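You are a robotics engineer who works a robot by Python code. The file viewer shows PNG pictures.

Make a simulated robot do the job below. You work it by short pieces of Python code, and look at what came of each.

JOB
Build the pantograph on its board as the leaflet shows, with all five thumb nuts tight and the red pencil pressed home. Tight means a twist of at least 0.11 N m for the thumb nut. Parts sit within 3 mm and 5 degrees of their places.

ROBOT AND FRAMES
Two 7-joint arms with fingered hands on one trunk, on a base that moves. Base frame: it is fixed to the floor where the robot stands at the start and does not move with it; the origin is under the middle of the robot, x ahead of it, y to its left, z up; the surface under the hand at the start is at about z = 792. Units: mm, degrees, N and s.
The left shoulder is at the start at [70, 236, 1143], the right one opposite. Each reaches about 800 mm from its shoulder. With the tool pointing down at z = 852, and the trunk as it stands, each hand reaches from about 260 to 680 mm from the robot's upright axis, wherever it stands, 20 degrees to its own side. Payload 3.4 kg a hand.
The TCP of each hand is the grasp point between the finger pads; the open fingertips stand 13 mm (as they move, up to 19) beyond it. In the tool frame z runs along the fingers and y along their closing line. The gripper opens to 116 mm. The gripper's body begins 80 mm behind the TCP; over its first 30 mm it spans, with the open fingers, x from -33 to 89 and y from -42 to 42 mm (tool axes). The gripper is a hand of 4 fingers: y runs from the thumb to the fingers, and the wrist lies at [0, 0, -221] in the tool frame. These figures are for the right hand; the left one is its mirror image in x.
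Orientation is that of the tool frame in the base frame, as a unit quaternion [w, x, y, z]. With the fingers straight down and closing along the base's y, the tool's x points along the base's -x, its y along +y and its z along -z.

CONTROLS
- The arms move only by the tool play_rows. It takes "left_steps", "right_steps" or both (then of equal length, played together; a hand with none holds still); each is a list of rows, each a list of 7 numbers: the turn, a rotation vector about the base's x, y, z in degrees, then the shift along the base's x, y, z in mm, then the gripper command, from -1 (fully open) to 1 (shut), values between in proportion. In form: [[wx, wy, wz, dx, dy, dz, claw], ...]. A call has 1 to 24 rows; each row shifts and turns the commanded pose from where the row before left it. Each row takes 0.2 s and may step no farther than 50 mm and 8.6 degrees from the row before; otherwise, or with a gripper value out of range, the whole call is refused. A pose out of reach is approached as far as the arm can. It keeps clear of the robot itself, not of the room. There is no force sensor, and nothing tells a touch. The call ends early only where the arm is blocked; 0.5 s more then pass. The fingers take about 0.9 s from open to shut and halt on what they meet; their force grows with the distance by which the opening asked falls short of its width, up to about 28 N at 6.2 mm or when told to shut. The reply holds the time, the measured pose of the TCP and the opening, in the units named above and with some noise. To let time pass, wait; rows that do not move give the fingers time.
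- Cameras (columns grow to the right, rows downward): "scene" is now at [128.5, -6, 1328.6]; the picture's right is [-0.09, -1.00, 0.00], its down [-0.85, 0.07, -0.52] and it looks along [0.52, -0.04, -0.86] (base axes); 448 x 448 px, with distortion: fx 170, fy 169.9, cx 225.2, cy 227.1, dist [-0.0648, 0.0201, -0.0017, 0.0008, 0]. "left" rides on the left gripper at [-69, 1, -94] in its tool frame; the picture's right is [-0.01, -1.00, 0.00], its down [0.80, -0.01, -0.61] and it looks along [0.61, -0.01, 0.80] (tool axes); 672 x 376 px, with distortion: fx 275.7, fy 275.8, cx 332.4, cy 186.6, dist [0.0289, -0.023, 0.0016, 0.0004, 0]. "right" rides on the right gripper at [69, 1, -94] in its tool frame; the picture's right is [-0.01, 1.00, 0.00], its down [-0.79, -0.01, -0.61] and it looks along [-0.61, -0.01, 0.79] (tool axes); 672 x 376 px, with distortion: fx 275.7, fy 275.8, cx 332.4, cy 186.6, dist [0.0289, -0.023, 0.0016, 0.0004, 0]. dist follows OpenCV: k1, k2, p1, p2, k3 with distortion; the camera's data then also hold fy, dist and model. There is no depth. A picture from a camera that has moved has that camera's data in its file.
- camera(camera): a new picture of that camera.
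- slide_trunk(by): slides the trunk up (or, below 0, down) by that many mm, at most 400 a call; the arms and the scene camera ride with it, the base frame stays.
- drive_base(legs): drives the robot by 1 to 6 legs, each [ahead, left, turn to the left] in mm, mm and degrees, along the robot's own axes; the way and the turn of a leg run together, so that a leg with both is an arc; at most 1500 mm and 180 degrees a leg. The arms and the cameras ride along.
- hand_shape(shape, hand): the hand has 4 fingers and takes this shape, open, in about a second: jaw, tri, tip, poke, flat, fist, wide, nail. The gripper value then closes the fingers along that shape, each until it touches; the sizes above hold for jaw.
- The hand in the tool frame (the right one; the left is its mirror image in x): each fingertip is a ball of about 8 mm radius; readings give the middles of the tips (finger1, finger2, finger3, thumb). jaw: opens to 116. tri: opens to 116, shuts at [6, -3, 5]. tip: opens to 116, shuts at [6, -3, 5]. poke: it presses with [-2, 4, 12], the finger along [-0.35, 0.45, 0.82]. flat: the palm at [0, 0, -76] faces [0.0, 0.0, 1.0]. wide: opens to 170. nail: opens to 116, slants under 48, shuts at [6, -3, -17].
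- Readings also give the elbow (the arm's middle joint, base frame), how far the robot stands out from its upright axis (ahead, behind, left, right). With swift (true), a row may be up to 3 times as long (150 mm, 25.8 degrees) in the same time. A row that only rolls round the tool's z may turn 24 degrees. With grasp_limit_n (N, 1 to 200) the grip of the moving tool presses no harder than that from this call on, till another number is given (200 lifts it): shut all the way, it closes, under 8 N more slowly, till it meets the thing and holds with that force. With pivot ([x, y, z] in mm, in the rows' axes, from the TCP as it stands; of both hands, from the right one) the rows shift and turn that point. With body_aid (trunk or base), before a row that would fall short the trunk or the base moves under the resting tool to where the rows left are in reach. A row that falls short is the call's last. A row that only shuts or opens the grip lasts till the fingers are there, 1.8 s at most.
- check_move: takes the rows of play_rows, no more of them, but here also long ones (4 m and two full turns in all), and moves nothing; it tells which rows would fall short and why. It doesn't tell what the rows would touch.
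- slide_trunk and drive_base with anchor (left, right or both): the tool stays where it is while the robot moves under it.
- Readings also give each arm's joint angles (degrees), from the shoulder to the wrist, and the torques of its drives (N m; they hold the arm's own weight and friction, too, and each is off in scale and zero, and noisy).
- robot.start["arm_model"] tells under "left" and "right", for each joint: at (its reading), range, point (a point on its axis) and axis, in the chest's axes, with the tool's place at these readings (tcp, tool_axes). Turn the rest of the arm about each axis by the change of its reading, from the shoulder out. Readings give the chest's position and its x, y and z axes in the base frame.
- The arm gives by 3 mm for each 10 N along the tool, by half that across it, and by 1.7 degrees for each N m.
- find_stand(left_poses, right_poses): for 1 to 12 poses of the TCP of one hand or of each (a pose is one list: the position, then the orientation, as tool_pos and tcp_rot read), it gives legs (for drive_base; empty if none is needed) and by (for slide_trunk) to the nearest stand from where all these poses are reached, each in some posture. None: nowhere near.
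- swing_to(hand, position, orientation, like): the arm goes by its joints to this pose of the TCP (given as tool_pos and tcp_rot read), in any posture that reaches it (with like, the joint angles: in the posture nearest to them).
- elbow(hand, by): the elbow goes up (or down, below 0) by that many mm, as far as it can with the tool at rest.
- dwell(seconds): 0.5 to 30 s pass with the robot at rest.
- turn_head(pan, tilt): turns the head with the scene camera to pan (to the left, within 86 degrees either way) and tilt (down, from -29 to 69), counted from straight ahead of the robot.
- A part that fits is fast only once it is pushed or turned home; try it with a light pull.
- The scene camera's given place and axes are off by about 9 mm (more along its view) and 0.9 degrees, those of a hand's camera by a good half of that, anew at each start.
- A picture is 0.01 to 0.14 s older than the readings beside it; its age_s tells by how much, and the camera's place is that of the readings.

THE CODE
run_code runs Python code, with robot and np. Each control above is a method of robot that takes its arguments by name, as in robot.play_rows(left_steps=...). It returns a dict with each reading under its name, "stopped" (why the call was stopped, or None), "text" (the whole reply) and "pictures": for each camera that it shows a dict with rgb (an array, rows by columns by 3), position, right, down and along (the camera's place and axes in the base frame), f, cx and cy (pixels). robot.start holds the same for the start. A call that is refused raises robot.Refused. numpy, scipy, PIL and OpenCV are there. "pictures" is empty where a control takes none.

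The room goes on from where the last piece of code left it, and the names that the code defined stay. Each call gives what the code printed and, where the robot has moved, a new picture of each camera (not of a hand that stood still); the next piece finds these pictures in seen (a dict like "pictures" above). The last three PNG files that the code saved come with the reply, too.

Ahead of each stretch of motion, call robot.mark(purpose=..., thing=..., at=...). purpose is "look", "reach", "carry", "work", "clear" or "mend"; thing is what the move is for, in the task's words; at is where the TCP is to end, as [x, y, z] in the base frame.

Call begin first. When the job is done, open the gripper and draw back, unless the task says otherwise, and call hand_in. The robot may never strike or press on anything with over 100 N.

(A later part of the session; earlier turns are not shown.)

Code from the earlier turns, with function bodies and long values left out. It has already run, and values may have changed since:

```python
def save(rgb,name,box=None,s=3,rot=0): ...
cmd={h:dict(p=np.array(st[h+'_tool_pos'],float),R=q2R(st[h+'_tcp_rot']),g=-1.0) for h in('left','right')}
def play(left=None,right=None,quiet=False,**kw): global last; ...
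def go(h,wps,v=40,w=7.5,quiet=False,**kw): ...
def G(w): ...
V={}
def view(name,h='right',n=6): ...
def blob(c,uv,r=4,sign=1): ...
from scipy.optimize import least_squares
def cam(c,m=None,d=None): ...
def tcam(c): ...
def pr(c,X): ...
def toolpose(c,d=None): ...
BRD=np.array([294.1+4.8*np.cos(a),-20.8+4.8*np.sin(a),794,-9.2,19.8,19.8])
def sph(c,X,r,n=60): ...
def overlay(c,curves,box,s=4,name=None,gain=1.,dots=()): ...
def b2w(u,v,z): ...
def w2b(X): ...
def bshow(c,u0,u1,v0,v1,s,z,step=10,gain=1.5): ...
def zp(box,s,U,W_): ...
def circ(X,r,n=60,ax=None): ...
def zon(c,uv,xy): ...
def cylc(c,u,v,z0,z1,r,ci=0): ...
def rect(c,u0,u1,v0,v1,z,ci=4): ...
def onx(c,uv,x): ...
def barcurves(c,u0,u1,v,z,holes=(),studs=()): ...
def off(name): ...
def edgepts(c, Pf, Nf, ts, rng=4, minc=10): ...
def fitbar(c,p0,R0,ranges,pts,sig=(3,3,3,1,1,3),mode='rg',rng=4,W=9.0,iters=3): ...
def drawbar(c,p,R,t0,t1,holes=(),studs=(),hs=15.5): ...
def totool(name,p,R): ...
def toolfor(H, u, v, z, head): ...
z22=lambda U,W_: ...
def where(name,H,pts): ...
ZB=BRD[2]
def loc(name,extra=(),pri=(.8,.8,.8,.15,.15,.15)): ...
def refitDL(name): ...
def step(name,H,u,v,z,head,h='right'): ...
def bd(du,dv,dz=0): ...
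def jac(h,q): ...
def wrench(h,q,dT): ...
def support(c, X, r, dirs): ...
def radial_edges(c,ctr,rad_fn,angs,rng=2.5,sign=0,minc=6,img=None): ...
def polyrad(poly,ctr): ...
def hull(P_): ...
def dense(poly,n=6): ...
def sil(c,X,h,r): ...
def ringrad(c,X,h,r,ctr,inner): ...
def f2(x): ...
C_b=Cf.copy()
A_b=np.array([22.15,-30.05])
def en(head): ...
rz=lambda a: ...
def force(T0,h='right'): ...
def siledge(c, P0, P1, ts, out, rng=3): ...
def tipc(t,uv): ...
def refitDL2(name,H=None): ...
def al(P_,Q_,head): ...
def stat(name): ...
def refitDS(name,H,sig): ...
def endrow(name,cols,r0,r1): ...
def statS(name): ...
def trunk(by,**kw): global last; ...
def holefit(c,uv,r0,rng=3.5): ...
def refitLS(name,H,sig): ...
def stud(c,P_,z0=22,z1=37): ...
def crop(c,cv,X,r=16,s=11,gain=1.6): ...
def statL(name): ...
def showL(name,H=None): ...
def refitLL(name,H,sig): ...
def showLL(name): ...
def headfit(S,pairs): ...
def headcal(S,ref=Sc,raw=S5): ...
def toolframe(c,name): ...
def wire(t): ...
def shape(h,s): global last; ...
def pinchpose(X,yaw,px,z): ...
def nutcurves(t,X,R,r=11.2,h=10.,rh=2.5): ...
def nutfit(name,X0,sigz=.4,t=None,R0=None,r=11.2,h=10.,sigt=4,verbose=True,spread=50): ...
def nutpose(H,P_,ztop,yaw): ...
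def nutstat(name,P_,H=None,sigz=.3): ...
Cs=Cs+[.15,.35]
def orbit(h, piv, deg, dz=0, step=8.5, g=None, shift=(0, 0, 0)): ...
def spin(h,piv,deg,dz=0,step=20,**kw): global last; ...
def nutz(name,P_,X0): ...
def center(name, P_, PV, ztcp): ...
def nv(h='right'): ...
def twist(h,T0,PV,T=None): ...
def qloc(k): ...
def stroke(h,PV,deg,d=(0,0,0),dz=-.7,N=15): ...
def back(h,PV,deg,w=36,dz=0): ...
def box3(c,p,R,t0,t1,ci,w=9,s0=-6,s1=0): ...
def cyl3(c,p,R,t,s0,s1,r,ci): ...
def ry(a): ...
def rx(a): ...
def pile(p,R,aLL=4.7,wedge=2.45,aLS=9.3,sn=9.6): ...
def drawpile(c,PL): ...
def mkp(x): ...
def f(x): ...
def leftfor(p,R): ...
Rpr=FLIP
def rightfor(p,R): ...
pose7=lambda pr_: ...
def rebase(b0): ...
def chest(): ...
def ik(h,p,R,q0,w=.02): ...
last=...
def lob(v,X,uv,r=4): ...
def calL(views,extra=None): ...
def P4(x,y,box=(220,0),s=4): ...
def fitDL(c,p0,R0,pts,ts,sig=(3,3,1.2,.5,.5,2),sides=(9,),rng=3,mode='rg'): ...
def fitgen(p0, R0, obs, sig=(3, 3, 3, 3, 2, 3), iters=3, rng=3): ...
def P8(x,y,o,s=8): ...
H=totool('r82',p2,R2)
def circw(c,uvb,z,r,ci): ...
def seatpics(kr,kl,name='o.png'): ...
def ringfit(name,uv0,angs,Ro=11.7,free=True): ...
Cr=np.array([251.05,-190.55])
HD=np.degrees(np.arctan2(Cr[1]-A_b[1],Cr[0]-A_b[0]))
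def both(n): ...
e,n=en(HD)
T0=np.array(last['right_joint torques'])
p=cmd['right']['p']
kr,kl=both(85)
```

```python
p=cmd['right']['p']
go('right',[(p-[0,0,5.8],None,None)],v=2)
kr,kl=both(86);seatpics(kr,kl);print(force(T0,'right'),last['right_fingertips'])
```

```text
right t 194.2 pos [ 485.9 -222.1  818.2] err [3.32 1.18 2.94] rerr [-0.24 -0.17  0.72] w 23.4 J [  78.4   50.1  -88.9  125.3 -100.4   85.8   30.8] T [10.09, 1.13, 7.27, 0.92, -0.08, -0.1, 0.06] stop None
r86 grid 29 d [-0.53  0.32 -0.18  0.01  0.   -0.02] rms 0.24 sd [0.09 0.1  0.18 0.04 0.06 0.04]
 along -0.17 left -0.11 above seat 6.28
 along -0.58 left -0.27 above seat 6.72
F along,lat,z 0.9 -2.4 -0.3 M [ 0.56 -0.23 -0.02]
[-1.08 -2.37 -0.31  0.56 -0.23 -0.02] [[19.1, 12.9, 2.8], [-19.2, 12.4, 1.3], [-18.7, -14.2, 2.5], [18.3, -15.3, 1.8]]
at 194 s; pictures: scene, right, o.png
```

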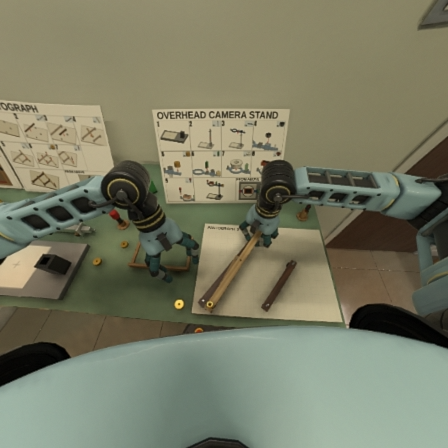

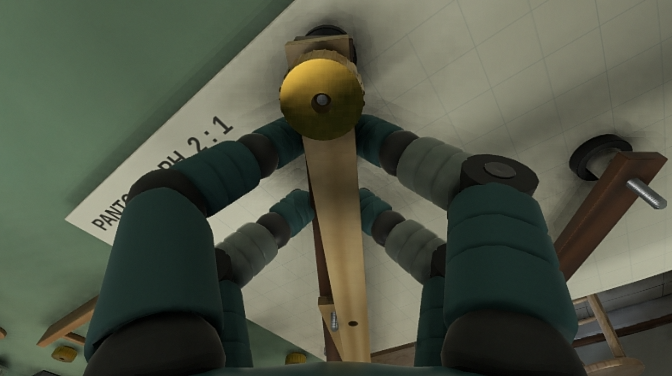

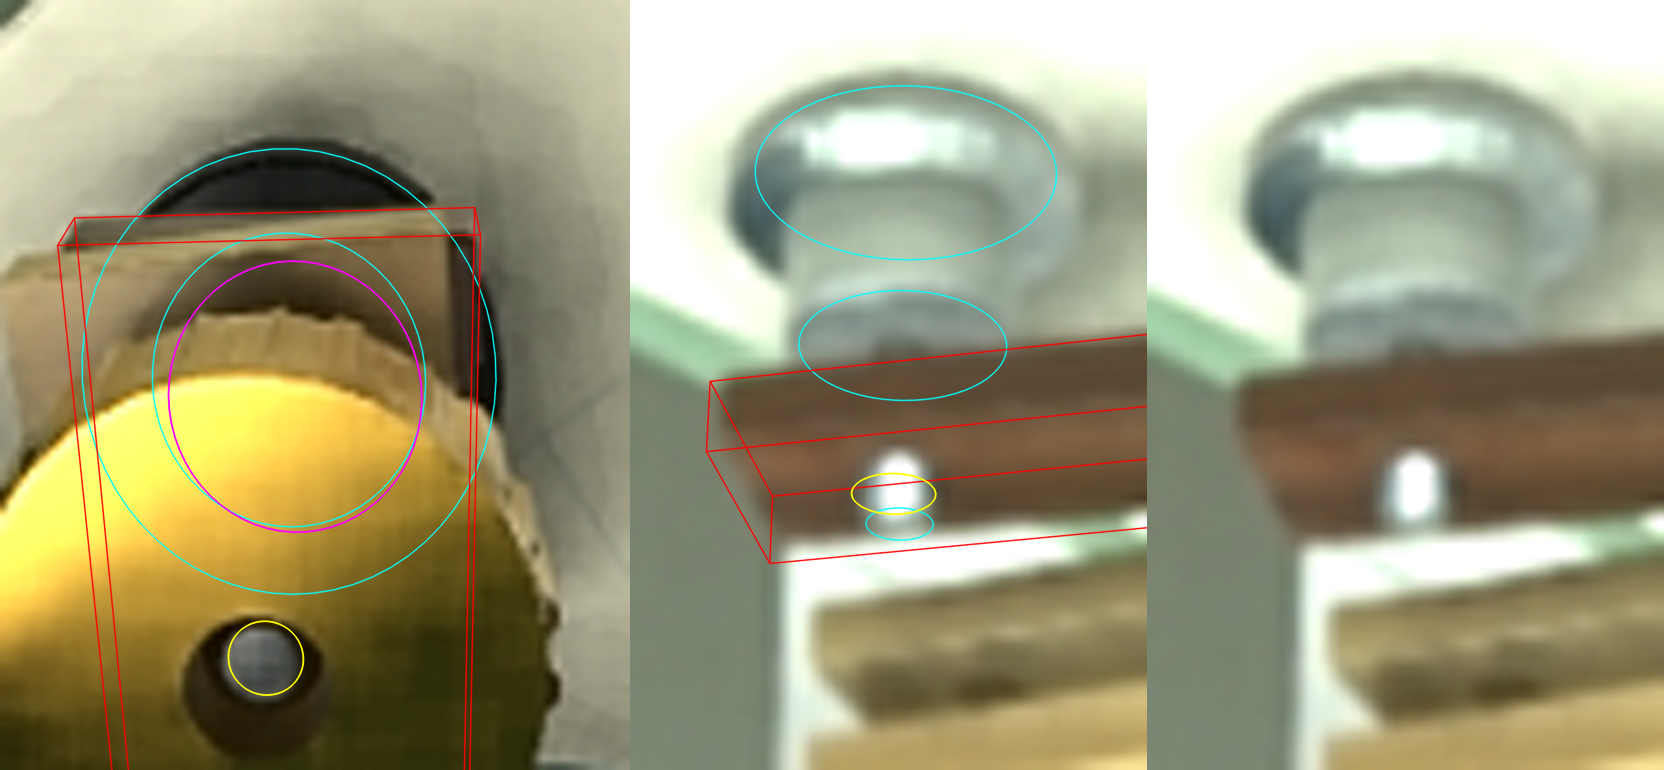

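```python
p=cmd['right']['p'];T0=np.array(last['right_joint torques'])
go('right',[(p-[0,0,3.6],None,None)],v=1.2)
kr,kl=both(87);seatpics(kr,kl);print(force(T0,'right'),last['right_fingertips'])
```

```text
right t 195.0 pos [ 484.9 -222.6  815.6] err [2.32 0.68 3.94] rerr [-0.24 -0.17  0.72] w 23.5 J [  78.1   50.1  -89.1  125.2 -100.8   85.5   30.8] T [9.95, 1.8, 7.3, 0.88, -0.06, -0.08, 0.05] stop None
r87 grid 31 d [ 0.64  0.53 -0.29 -0.    0.   -0.04] rms 0.24 sd [0.09 0.1  0.17 0.04 0.06 0.03]
 along -0.17 left -0.14 above seat 3.66
 along -0.58 left -0.29 above seat 4.02
F along,lat,z -1.2 2.1 -0.1 M [-0.5   0.12 -0.01]
[ 0.66  2.34 -0.08 -0.5   0.12 -0.01] [[19.1, 12.9, 2.8], [-19.2, 12.4, 1.3], [-18.7, -14.2, 2.5], [18.3, -15.3, 1.8]]
at 195 s; pictures: scene, o.png
```

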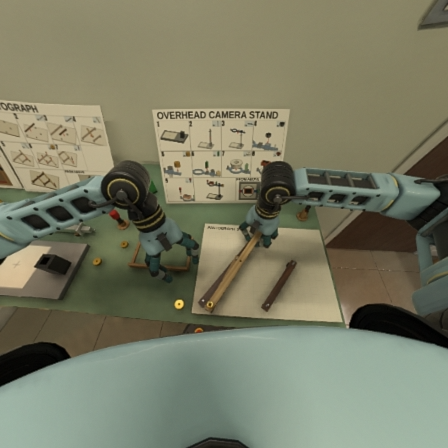

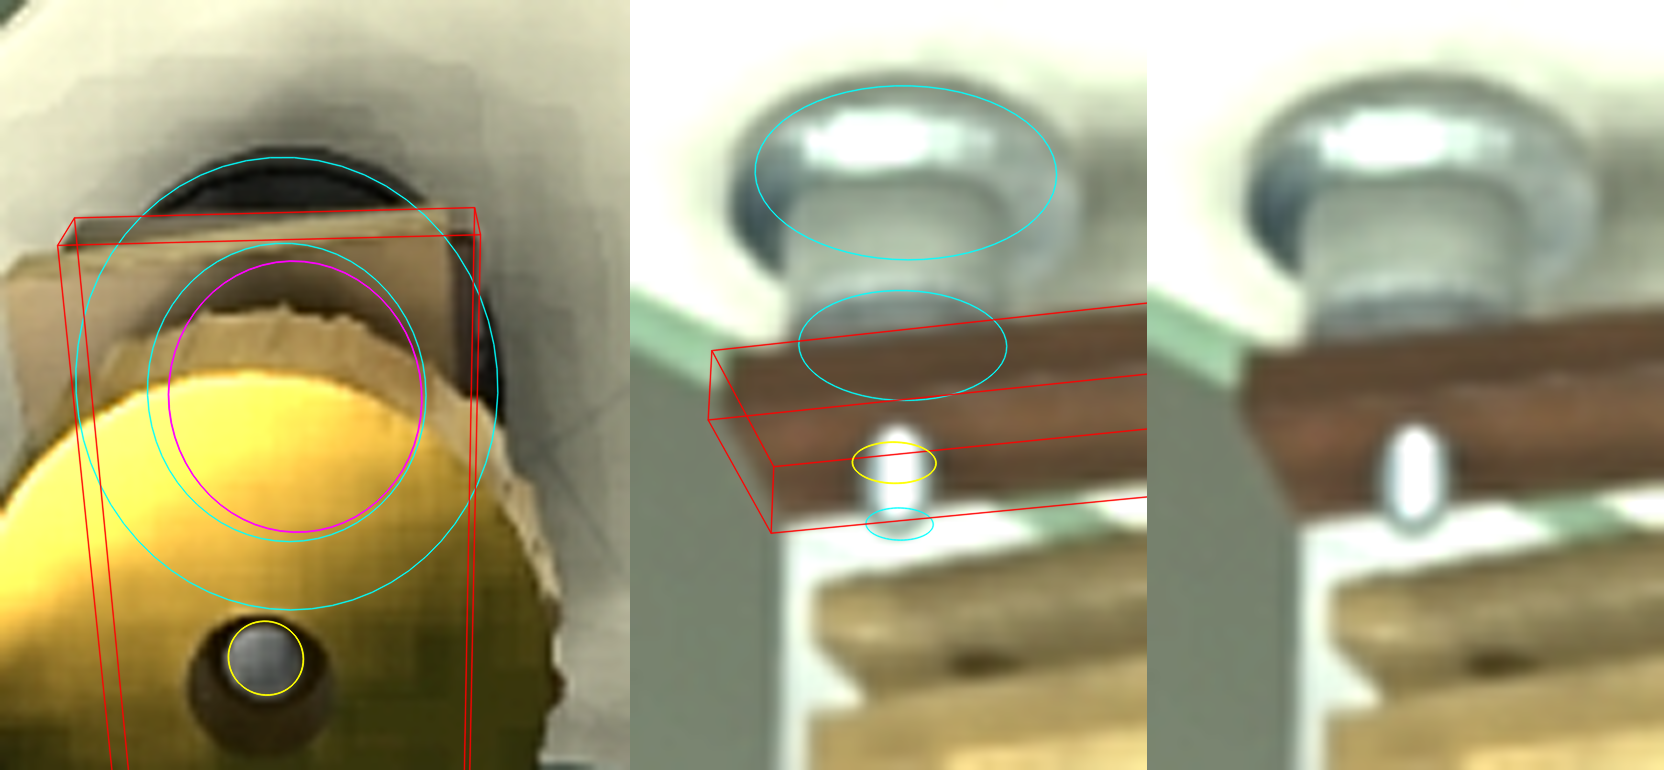

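```python
p=cmd['right']['p']
go('right',[(p-[0,0,2.0],None,None)],v=1.0)
kr,kl=both(88);F=force(T0,'right')
if F[2]<2.0 and F[2]>-2.0:
    go('right',[(cmd['right']['p']-[0,0,1.9],None,None)],v=1.0)
    kr,kl=both(89);F=force(T0,'right')
seatpics(kr,kl);print(last['right_fingertips'])
```

```text
right t 195.7 pos [ 486.3 -221.3  814. ] err [3.72 1.98 4.34] rerr [-0.19 -0.06  0.73] w 23.5 J [  77.9   50.   -89.2  124.9 -101.1   85.3   30.6] T [9.98, 1.72, 7.18, 1.15, -0.12, -0.12, 0.12] stop None
r88 grid 27 d [ 0.21 -0.24 -0.73 -0.01 -0.07 -0.05] rms 0.23 sd [0.1  0.1  0.17 0.05 0.06 0.04]
 along 0.39 left 0.44 above seat 1.55
 along -0.02 left 0.29 above seat 2.09
F along,lat,z -0.2 2.8 0.1 M [-0.49  0.45  0.07]
right t 196.5 pos [ 486.3 -222.2  809.5] err [3.72 1.08 1.74] rerr [-0.19 -0.06  0.73] w 23.5 J [  77.6   50.   -89.4  124.9 -101.5   85.    30.6] T [9.98, 1.08, 7.35, 0.82, -0.09, -0.1, 0.06] stop None
r89 grid 25 d [ 0.13  0.07  0.65 -0.03  0.   -0.09] rms 0.26 sd [0.1  0.1  0.19 0.05 0.06 0.04]
 along 0.28 left 0.19 above seat -0.86
 along -0.12 left 0.15 above seat -0.30
F along,lat,z -0.1 -0.5 0.1 M [ 0.06 -0.09 -0.  ]
[[19.1, 12.9, 2.8], [-19.2, 12.4, 1.3], [-18.7, -14.2, 2.5], [18.3, -15.3, 1.8]]
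at 196 s; pictures: scene, right, o.png
```

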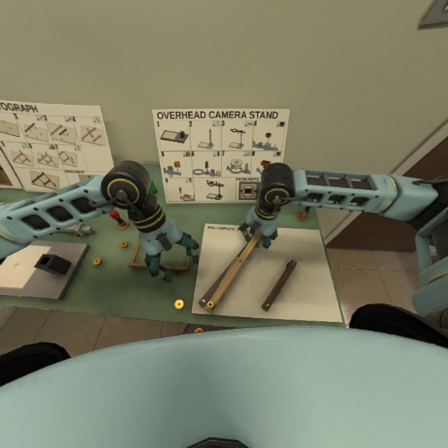

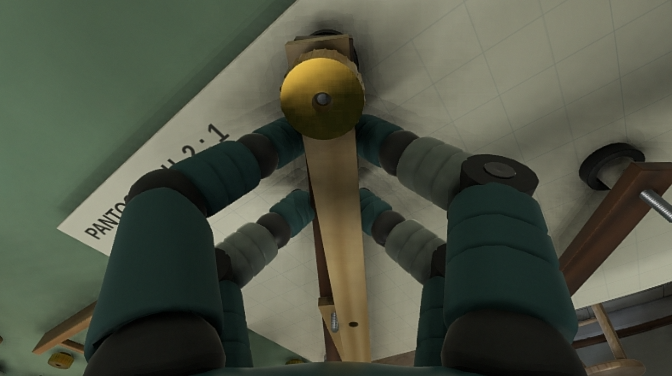

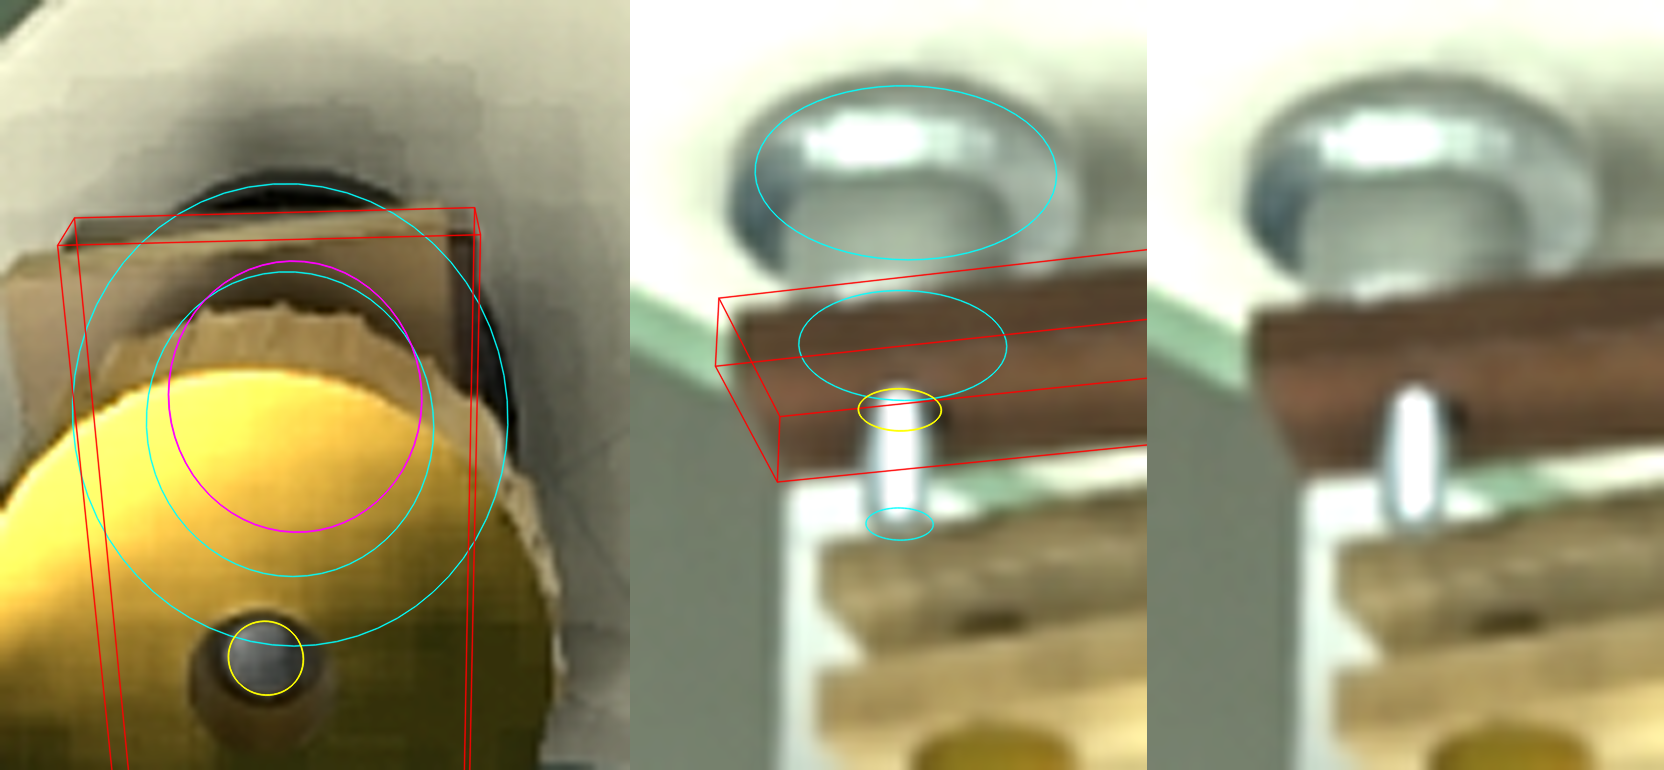

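```python
play(right=[[0,0,0,0,0,0,G(10)],[0,0,0,0,0,0,G(18)],[0,0,0,0,0,0,G(26)],[0,0,0,0,0,0,G(33)]])
kr,kl=both(90);seatpics(kr,kl);print(last['right_fingertips'])
save(V[kl]['rgb'],'l.png',box=(280,120,672,290),s=4)
```

```text
right t 198.3 pos [ 486.3 -222.1  809.7] err [3.72 1.18 1.94] rerr [-0.04 -0.    0.73] w 32.5 J [  77.6   50.   -89.4  124.8 -101.3   85.    30.5] T [10.2, 1.35, 7.24, 1.08, -0.05, -0.01, 0.03] stop None
r90 grid 32 d [ 0.1  -0.03  0.49 -0.04  0.02 -0.09] rms 0.24 sd [0.09 0.1  0.15 0.04 0.05 0.04]
 along 0.23 left 0.16 above seat -0.84
 along -0.14 left 0.12 above seat 0.27
[[19.7, 24.0, 3.7], [-18.8, 23.7, 5.2], [-19.3, -24.0, 3.7], [18.1, -23.8, 4.0]]
at 198 s; pictures: scene, right, o.png, l.png
```

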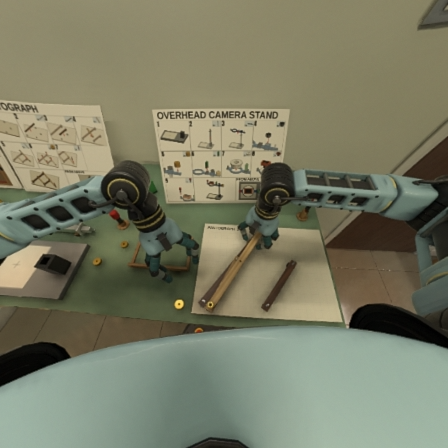

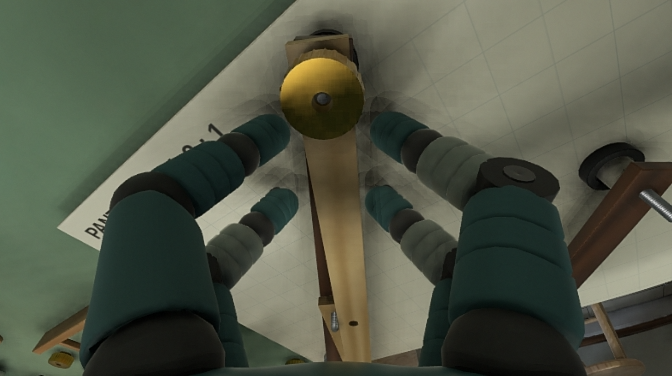

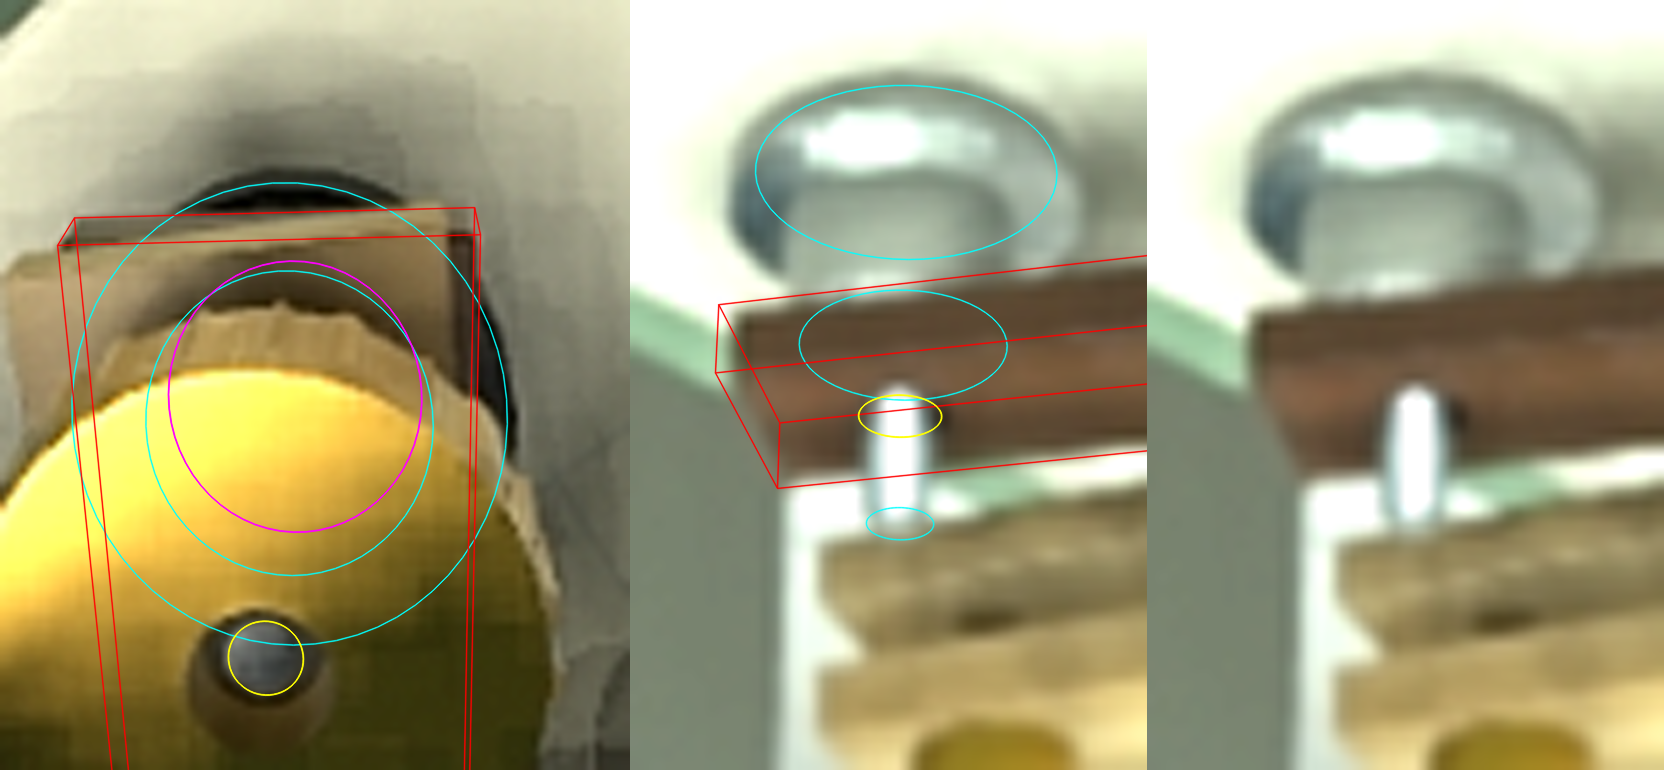

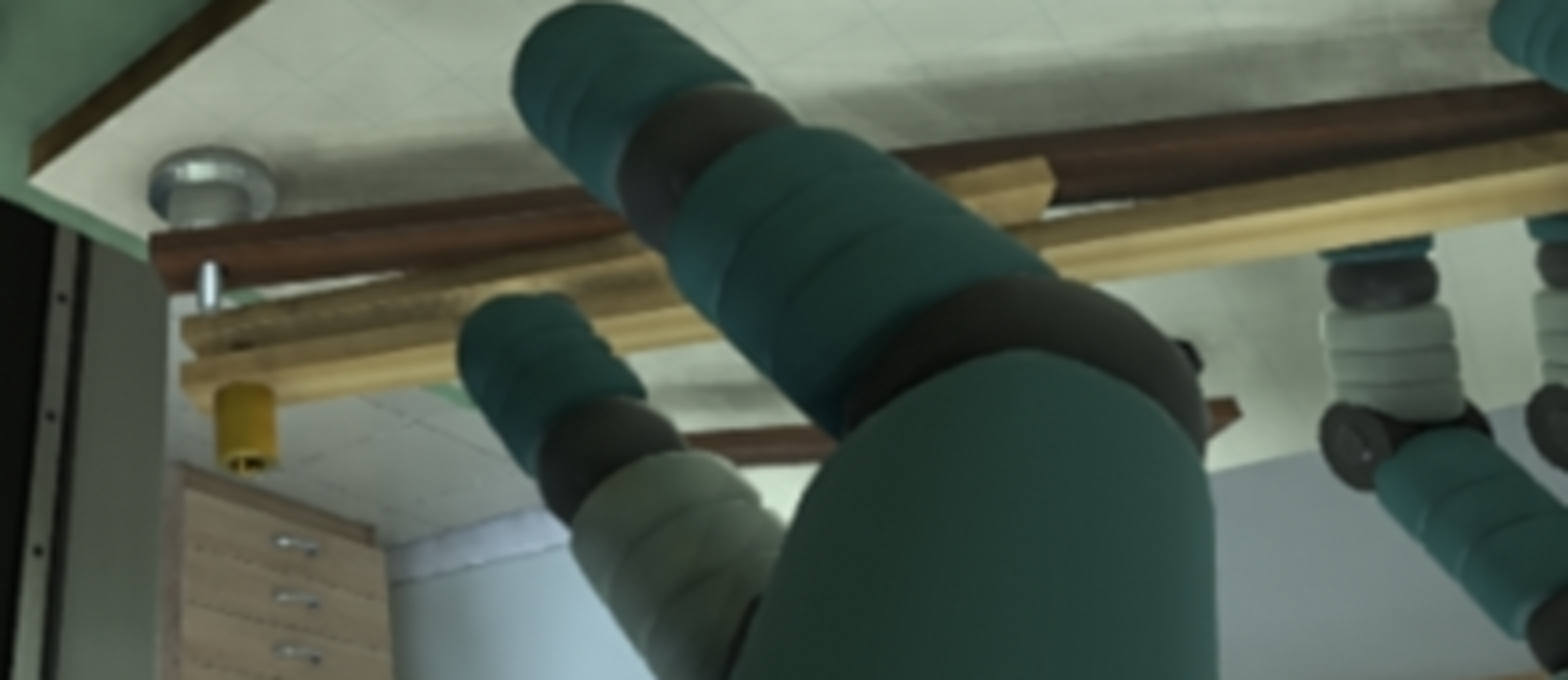

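```python
cr=cam('r90')
pC=b2w(Cr[0],Cr[1],ZB+22);RD=rz(BRD[3]+HD)
PL=pile(pC,RD,aLL=4.5)
hD=blob(cr,[353.5,323.5],4);print(hD)
def fitLL(c,p0,R0,pts,ts,sig=(1,1,1,2,.7,2)):
    return fitgen(p0,R0,[(c,pts,[(8.94,0,ts,.6),(-8.94,0,ts,.6)])],sig=sig)
pLL,RLL=fitLL(cr,*PL[1],[([-140,0,0],hD,.3)],np.arange(-175,-25,5.))
print(RD.inv().apply(pLL-pC),(RD.inv()*RLL).as_euler('ZYX',degrees=True))
overlay(cr,box3(cr,pLL,RLL,-292,12,4)+box3(cr,pC,RD,-292,12,0),(260,0,400,376),4,'o.png',gain=1.5);
```

```text
[353.21 323.03]
 pt [-140, 0, 0] [-0.12  0.09]
 edge [-175.      8.94    0.  ] 30 0.07 0.2
 edge [-175.     -8.94    0.  ] 30 -0.07 0.33
x [ 1.11 -0.21 -0.06  0.84 -0.22  0.5 ] sd [0.72 0.58 0.65 2.1  0.34 0.06]
[0.94 0.63 6.45] [5.   2.22 0.86]
at 198 s; pictures: o.png
```

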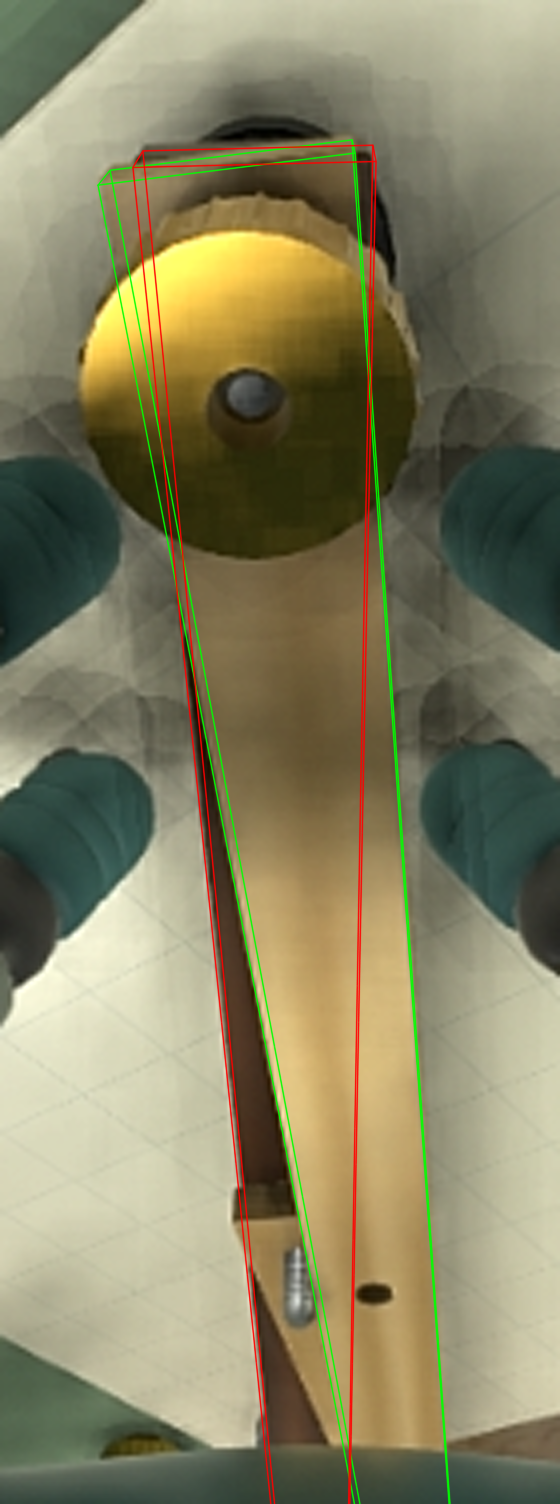

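```python
o,oR=off('r90')
Rg=RD*rz(5.0)*ry(2.25)
pg=pLL+Rg.apply([-92,-0.3,2.8])
robot.mark(purpose="mend",thing="light long bar",at=[float(x) for x in pg])
p=cmd['right']['p']
go('right',[(p+RD.apply([-8,0,14]),None,G(32),8),(pg+o+[0,0,2.0],oR*Rg*Rpr,G(28),12)])
view('r91','right',6);loc('r91');tp,tR=toolpose(V['r91']);print(Rg.inv().apply(tp-pLL),(Rg.inv()*tR*Rpr.inv()).as_rotvec(degrees=True),tp[2]-ZB-22)
cr=cam('r91')
overlay(cr,box3(cr,pLL,RLL,-292,12,4)+box3(cr,pC,RD,-292,12,0),(240,0,420,376),4,'o.png',gain=1.5);
view('l91','left',4);save(V['l91']['rgb'],'l.png',box=(480,120,672,290),s=6)
```

```text
right t 200.2 pos [ 443.7 -193.2  828.1] err [1.66 0.02 2.95] rerr [-0.34  0.08  0.33] w 28.6 J [ 79.4  44.7 -89.5 129.6 -98.4  88.4  35. ] T [9.64, 0.43, 7.08, 1.22, 0.1, 0.05, 0.13] stop None
r91 grid 33 d [ 1.35  0.77 -0.31 -0.05 -0.09 -0.03] rms 0.3 sd [0.06 0.08 0.07 0.05 0.04 0.02]
[-91.9   -0.54   4.88] [-0.3  -0.09 -0.29] 14.938976643997194
at 200 s; pictures: scene, right, o.png, l.png
```

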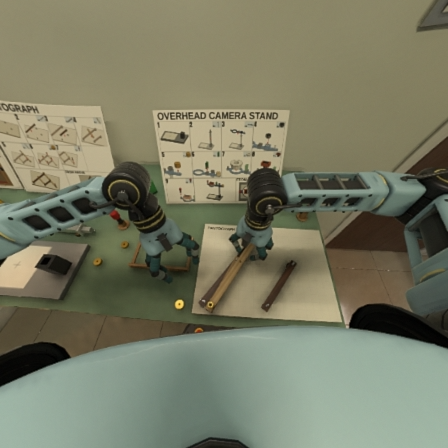

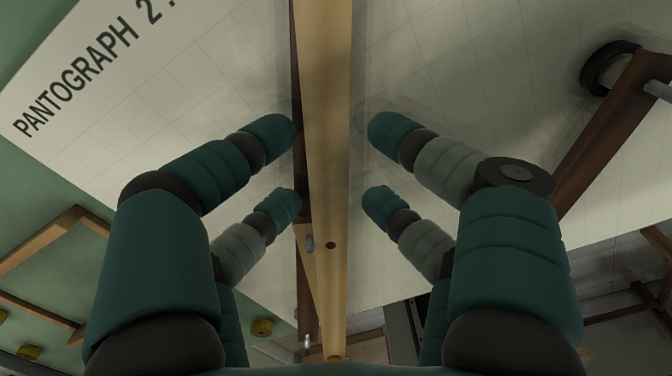

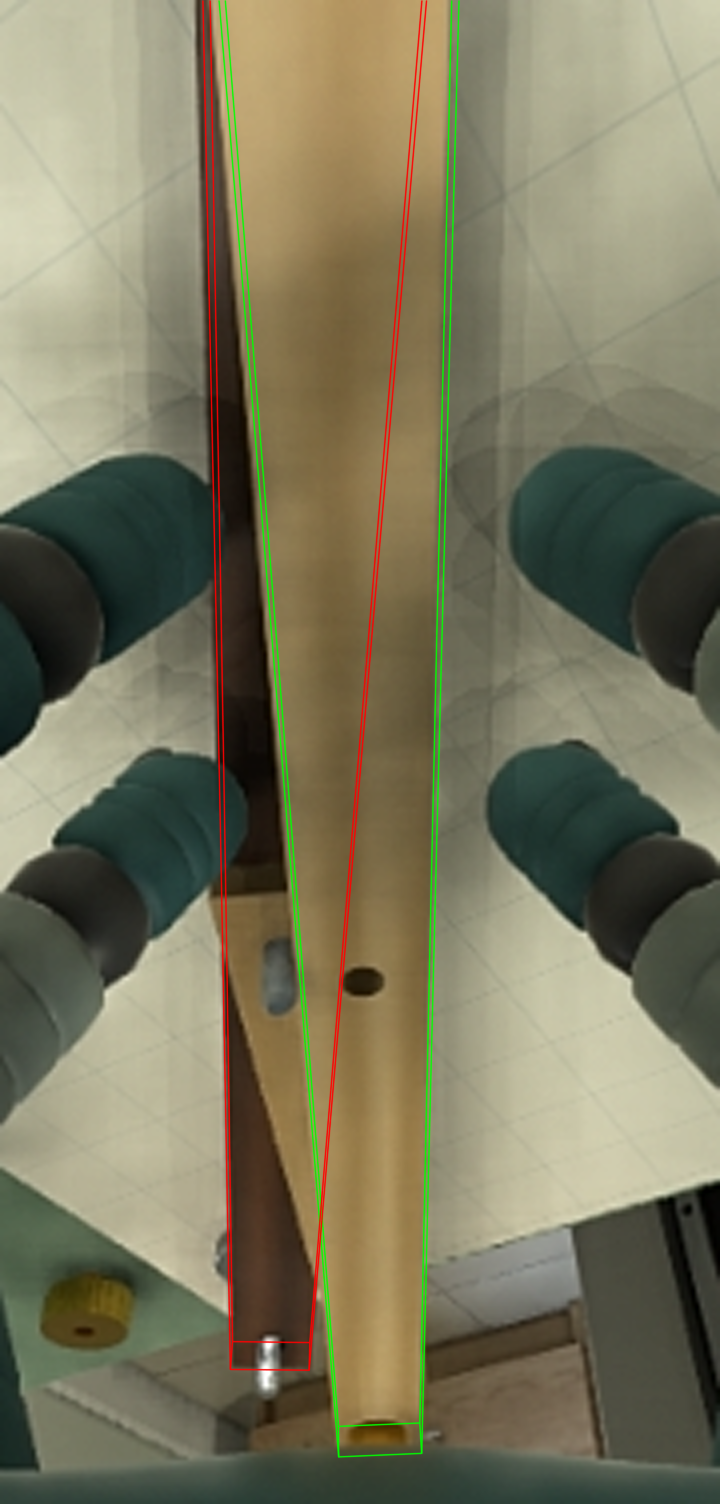

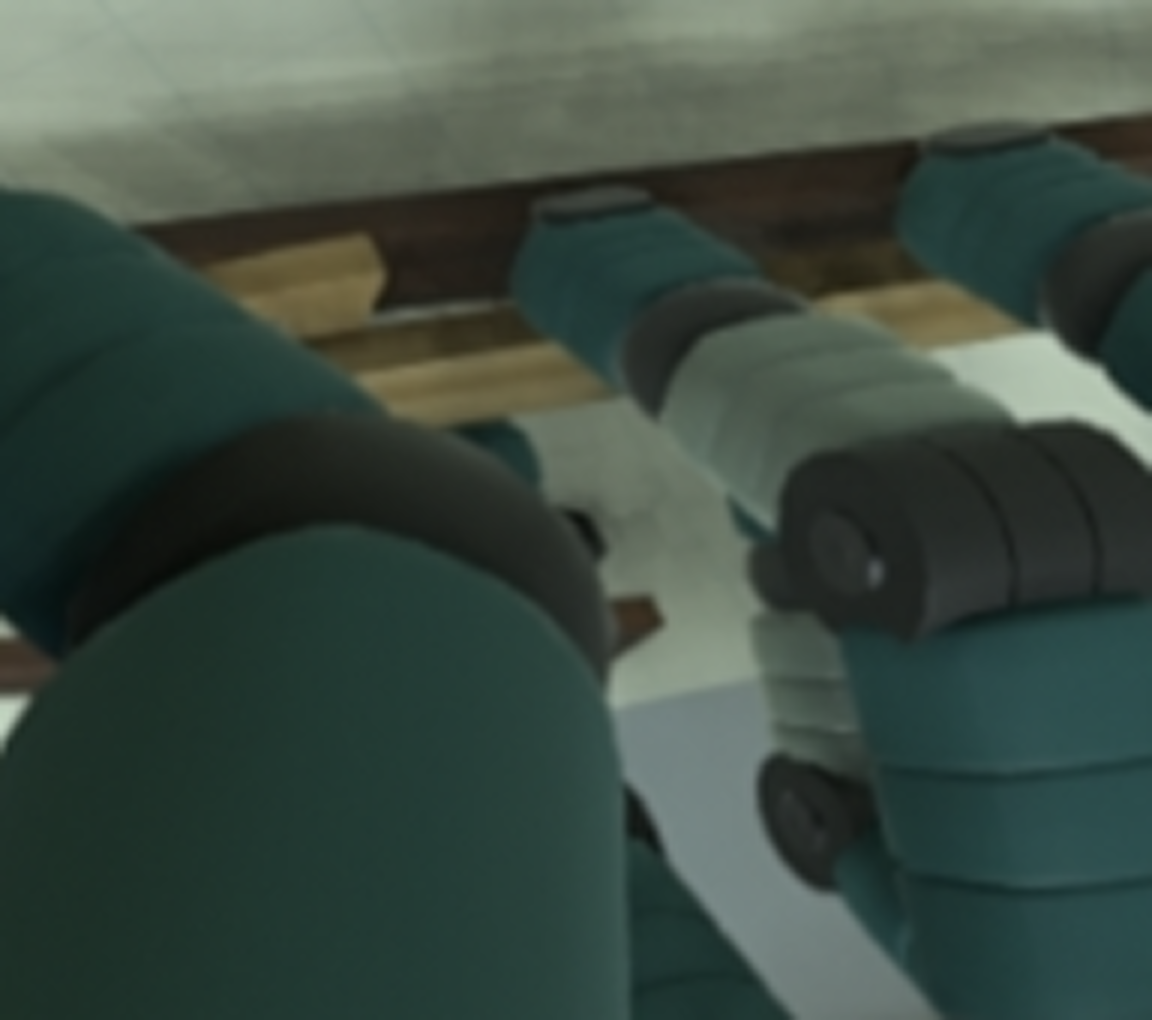

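```python
p=cmd['right']['p'];T0=np.array(last['right_joint torques'])
go('right',[(p+Rg.apply([0,.5,-2.0]),rz(.3)*cmd['right']['R'],None)],v=2)
view('r92','right',4);loc('r92');tp,tR=toolpose(V['r92']);print(Rg.inv().apply(tp-pLL),(Rg.inv()*tR*Rpr.inv()).as_rotvec(degrees=True),tp[2]-ZB-22);force(T0,'right')
play(right=[[0,0,0,0,0,0,G(23)],[0,0,0,0,0,0,1.0]],grasp_limit_n=15)
view('r93','right',6);loc('r93');force(T0,'right');print(last['right_fingertips'])
cr=cam('r93')
overlay(cr,box3(cr,pLL,RLL,-292,12,4)+box3(cr,pC,RD,-292,12,0),(240,0,420,376),4,'o.png',gain=1.5);
view('l93','left',4);save(V['l93']['rgb'],'l.png',box=(280,120,672,290),s=4)
```

```text
right t 201.0 pos [ 444.9 -193.6  826.2] err [ 2.61 -0.81  3.04] rerr [-0.44  0.12  0.61] w 28.6 J [ 79.2  44.6 -89.7 129.5 -98.6  88.3  34.4] T [9.67, 0.68, 6.6, 0.54, -0.11, -0.04, 0.03] stop None
r92 grid 33 d [ 0.3   0.93  0.5   0.01 -0.03 -0.05] rms 0.29 sd [0.06 0.08 0.07 0.05 0.04 0.02]
[-92.34  -0.5    3.04] [-0.34  0.04  0.21] 13.10976076840609
F along,lat,z -1.6 -1.5 2.2 M [-0.1  -0.28 -0.1 ]
right t 202.7 pos [ 445.  -193.4  826.3] err [ 2.71 -0.61  3.14] rerr [-0.18  0.14  0.65] w 17.6 J [ 79.1  44.7 -89.7 129.6 -98.7  88.1  34.4] T [8.5, 2.47, 5.45, 0.95, 0.02, 0.48, 0.05] stop None
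r93 grid 33 d [ 0.29  1.39  0.2  -0.02 -0.03 -0.07] rms 0.3 sd [0.06 0.08 0.07 0.05 0.04 0.02]
F along,lat,z -4.4 6.1 4.5 M [-1.23  0.27 -0.04]
[[18.7, 14.1, 2.8], [-18.2, 14.2, 3.7], [-18.6, -15.2, 4.8], [17.7, -15.4, 3.1]]
at 203 s; pictures: scene, right, o.png, l.png
```

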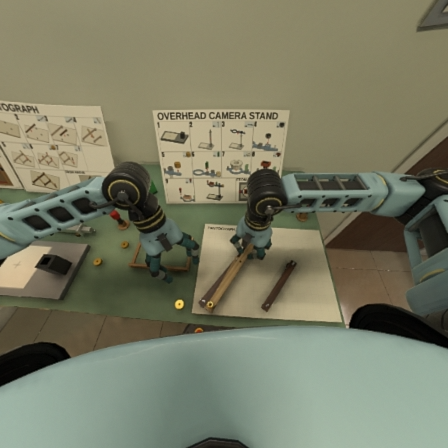

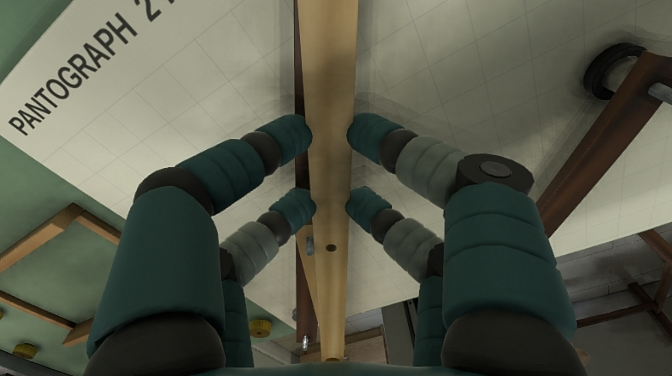

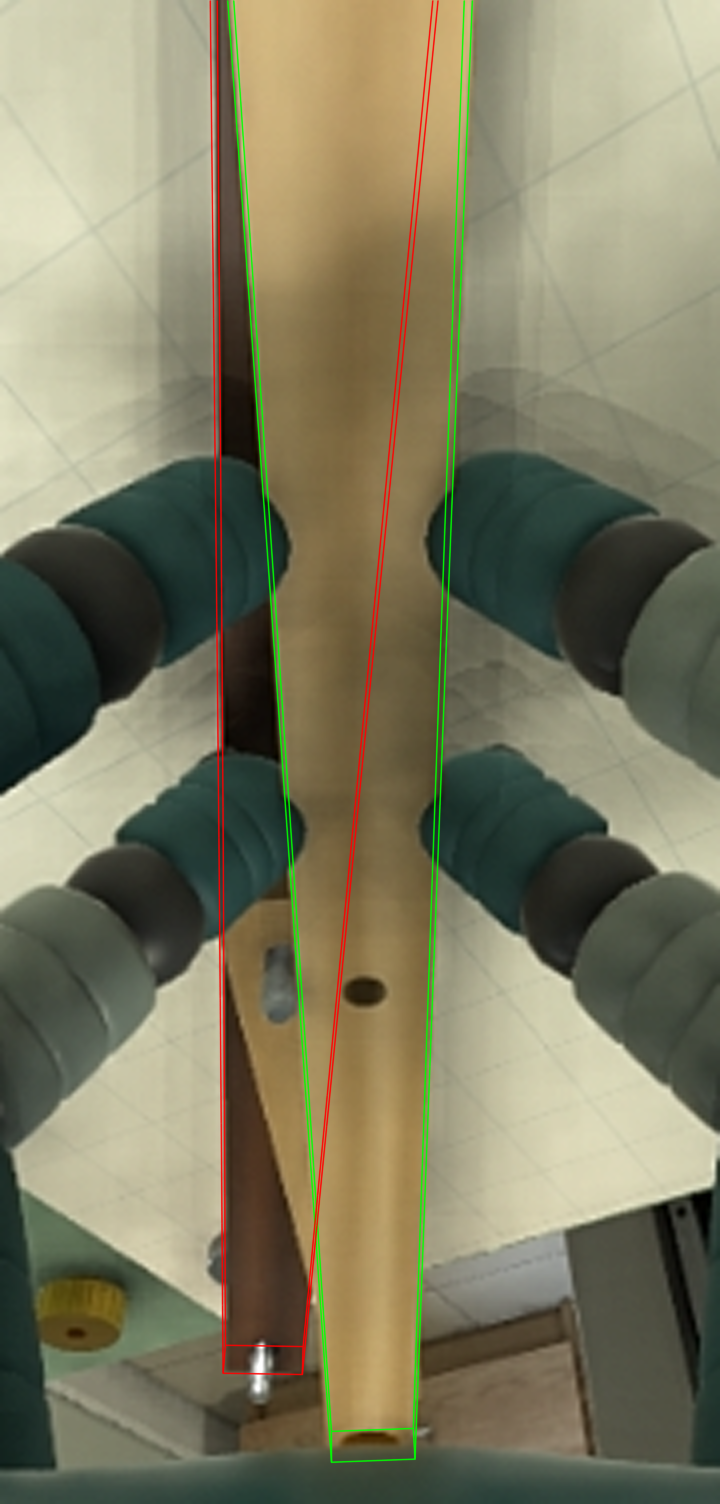

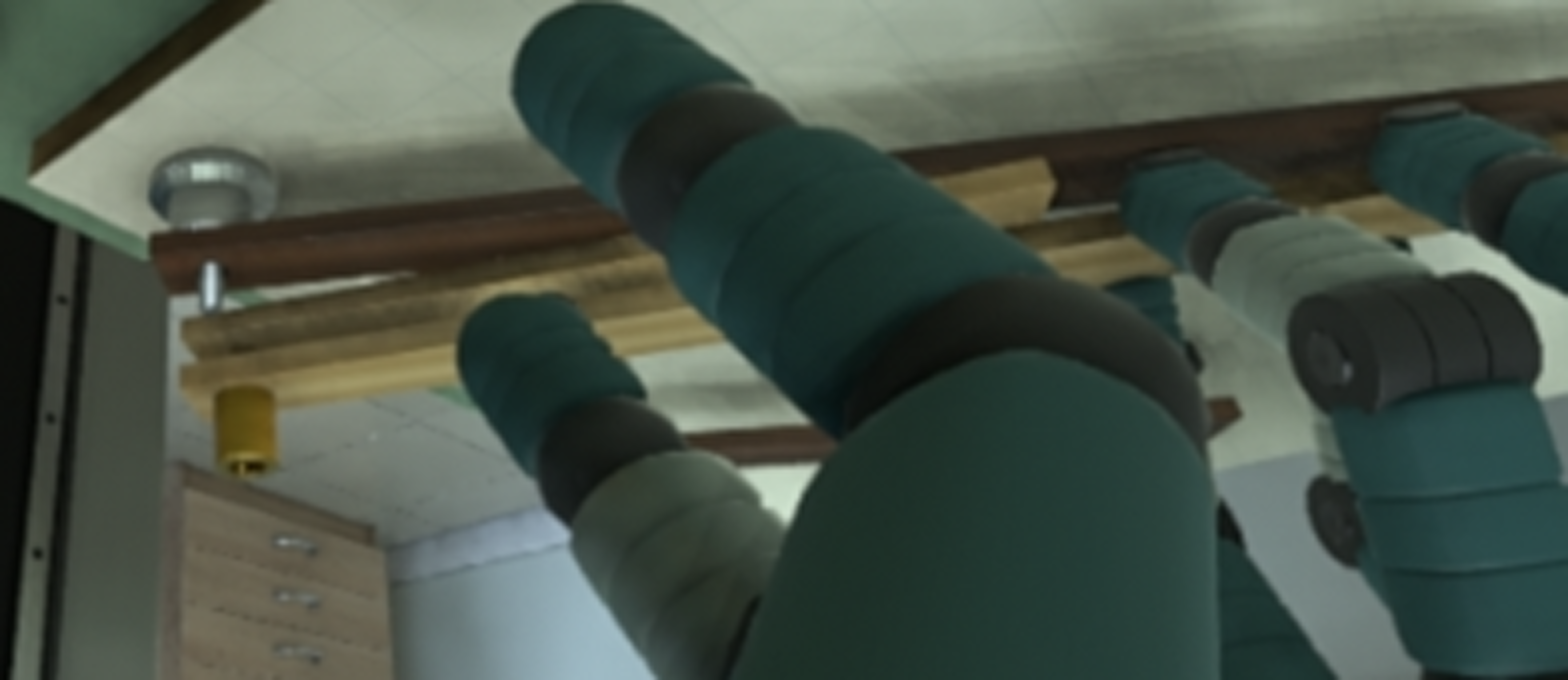

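```python
def fitLLv(name,p0,R0,sig=(1,1,1,2,.7,2),uv=None):
    c=cam(name);hD=blob(c,pr(c,p0+R0.apply([-140,0,0]))[0] if uv is None else uv,7)
    ts=np.r_[np.arange(-265,-135,8.),np.arange(-102,-88,4.),np.arange(-60,-30,4.)]
    return fitgen(p0,R0,[(c,[([-140,0,0],hD,.3)],[(8.94,0,ts,.7),(-8.94,0,ts,.7)])],sig=sig)
p6,R6=fitLLv('r93',pLL,Rg)
print(RD.inv().apply(p6-pC),(RD.inv()*R6).as_euler('ZYX',degrees=True))
H2=totool('r93',p6,R6);print(H2[0],(H2[1]*Rpr).as_rotvec(degrees=True))
def LLpose(phi,th,dz=0.2,d=(0,0)):
    R=RD*rz(phi)*ry(th);return pC+(RD*rz(phi)).apply([3*np.tan(np.radians(th))+d[0],d[1],6+12*np.tan(np.radians(th))+dz]),R
def LLtool(name,phi,th,**k):
    p,R=LLpose(phi,th,**k);Rt=R*H2[1].inv();o,oR=off(name);return (p-Rt.apply(H2[0])+o,oR*Rt,None)
for a in[(5,2.25),(6,4.5),(12,7)]: print(LLtool('r93',*a)[0])
print(cmd['right']['p'])
```

```text
pt [-140, 0, 0] [0.17 0.05]
 edge [-265.      8.94    0.  ] 27 0.04 0.16
 edge [-265.     -8.94    0.  ] 28 -0.07 0.21
x [ 0.52 -0.65  0.06 -0.17  0.41 -0.13] sd [0.48 0.41 0.64 1.99 0.32 0.04]
[1.77 0.53 6.51] [ 4.87  2.66 -0.17]
[93.19  0.25  2.89] [ 0.04 -0.34  0.35]
[ 440.58 -192.14  822.65]
[ 439.89 -193.66  826.78]
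[ 434.83 -201.9   831.34]
[ 442.29 -192.79  823.16]
at 203 s; pictures: none, as the robot has not moved
```

```python
pp_,Rp_=LLpose(4.87,2.3,dz=0)
p6,R6=fitLLv('r93',pp_,Rp_,sig=(.3,.5,.3,1,.5,2))
print(RD.inv().apply(p6-pC),(RD.inv()*R6).as_euler('ZYX',degrees=True))
H2=totool('r93',p6,R6);print(H2[0],(H2[1]*Rpr).as_rotvec(degrees=True))
w=[LLtool('r93',5.6,4.5),LLtool('r93',12,6.8)];print(w[0][0],w[1][0],cmd['right']['p'])
robot.mark(purpose="mend",thing="light long bar",at=[float(x) for x in LLtool('r93',70,0)[0]])
go('right',w,v=2.5,w=2)
def chkLL(n):
    global H2
    k='r%d'%n;view(k,'right',6);loc(k);force(T0,'right');print(last['right_fingertips'])
    tp,tR=toolpose(V[k]);pw,Rw=tp+tR.apply(H2[0]),tR*H2[1]
    print('held model: C hole',RD.inv().apply(pw-pC),(RD.inv()*Rw).as_euler('ZYX',degrees=True))
    cr=cam(k)
    cv=box3(cr,pw,Rw,-292,12,4)+cyl3(cr,pw,Rw,-140,0,0,3.15,4)+box3(cr,pC,RD,-292,12,0)+cyl3(cr,pC,RD,-140,16,16,2.5,2)
    overlay(cr,cv,(160,0,500,376),3,'o.png',gain=1.5);return k,pw,Rw
k,pw,Rw=chkLL(94)
view('l94','left',4);save(V['l94']['rgb'],'l.png',box=(280,120,672,290),s=4)
```

```text
pt [-140, 0, 0] [0.17 0.23]
 edge [-265.      8.94    0.  ] 25 0.17 0.11
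 edge [-265.     -8.94    0.  ] 29 -0.18 0.25
x [ 0.7  -0.06 -0.02 -0.02  0.06  0.01] sd [0.4  0.34 0.28 1.   0.2  0.04]
[0.66 0.46 6.46] [ 4.88  2.36 -0.02]
[92.08  0.22  2.98] [ 0.2  -0.04  0.34]
[ 441.2  -193.89  827.27] [ 435.77 -202.51  831.42] [ 442.29 -192.79  823.16]
right t 204.6 pos [ 437.7 -201.   833.3] err [1.93 1.51 1.88] rerr [-0.15  0.21  0.56] w 7.8 J [ 78.7  48.4 -87.9 129.6 -93.6  87.3  23.3] T [9.97, 0.85, 7.04, 0.81, 0.19, 0.04, 0.09] stop None
r94 grid 35 d [ 0.94 -0.07 -0.56  0.04 -0.04 -0.02] rms 0.33 sd [0.06 0.09 0.06 0.06 0.06 0.02]
F along,lat,z -1.7 -0.1 -0.4 M [-0.27 -0.36 -0.04]
[[19.9, 4.7, 1.6], [-18.2, 5.0, 1.0], [-18.8, -8.3, 3.5], [18.3, -8.2, 2.9]]
held model: C hole [0.33 0.17 5.36] [11.96  6.93  0.08]
at 205 s; pictures: scene, right, o.png, l.png
```

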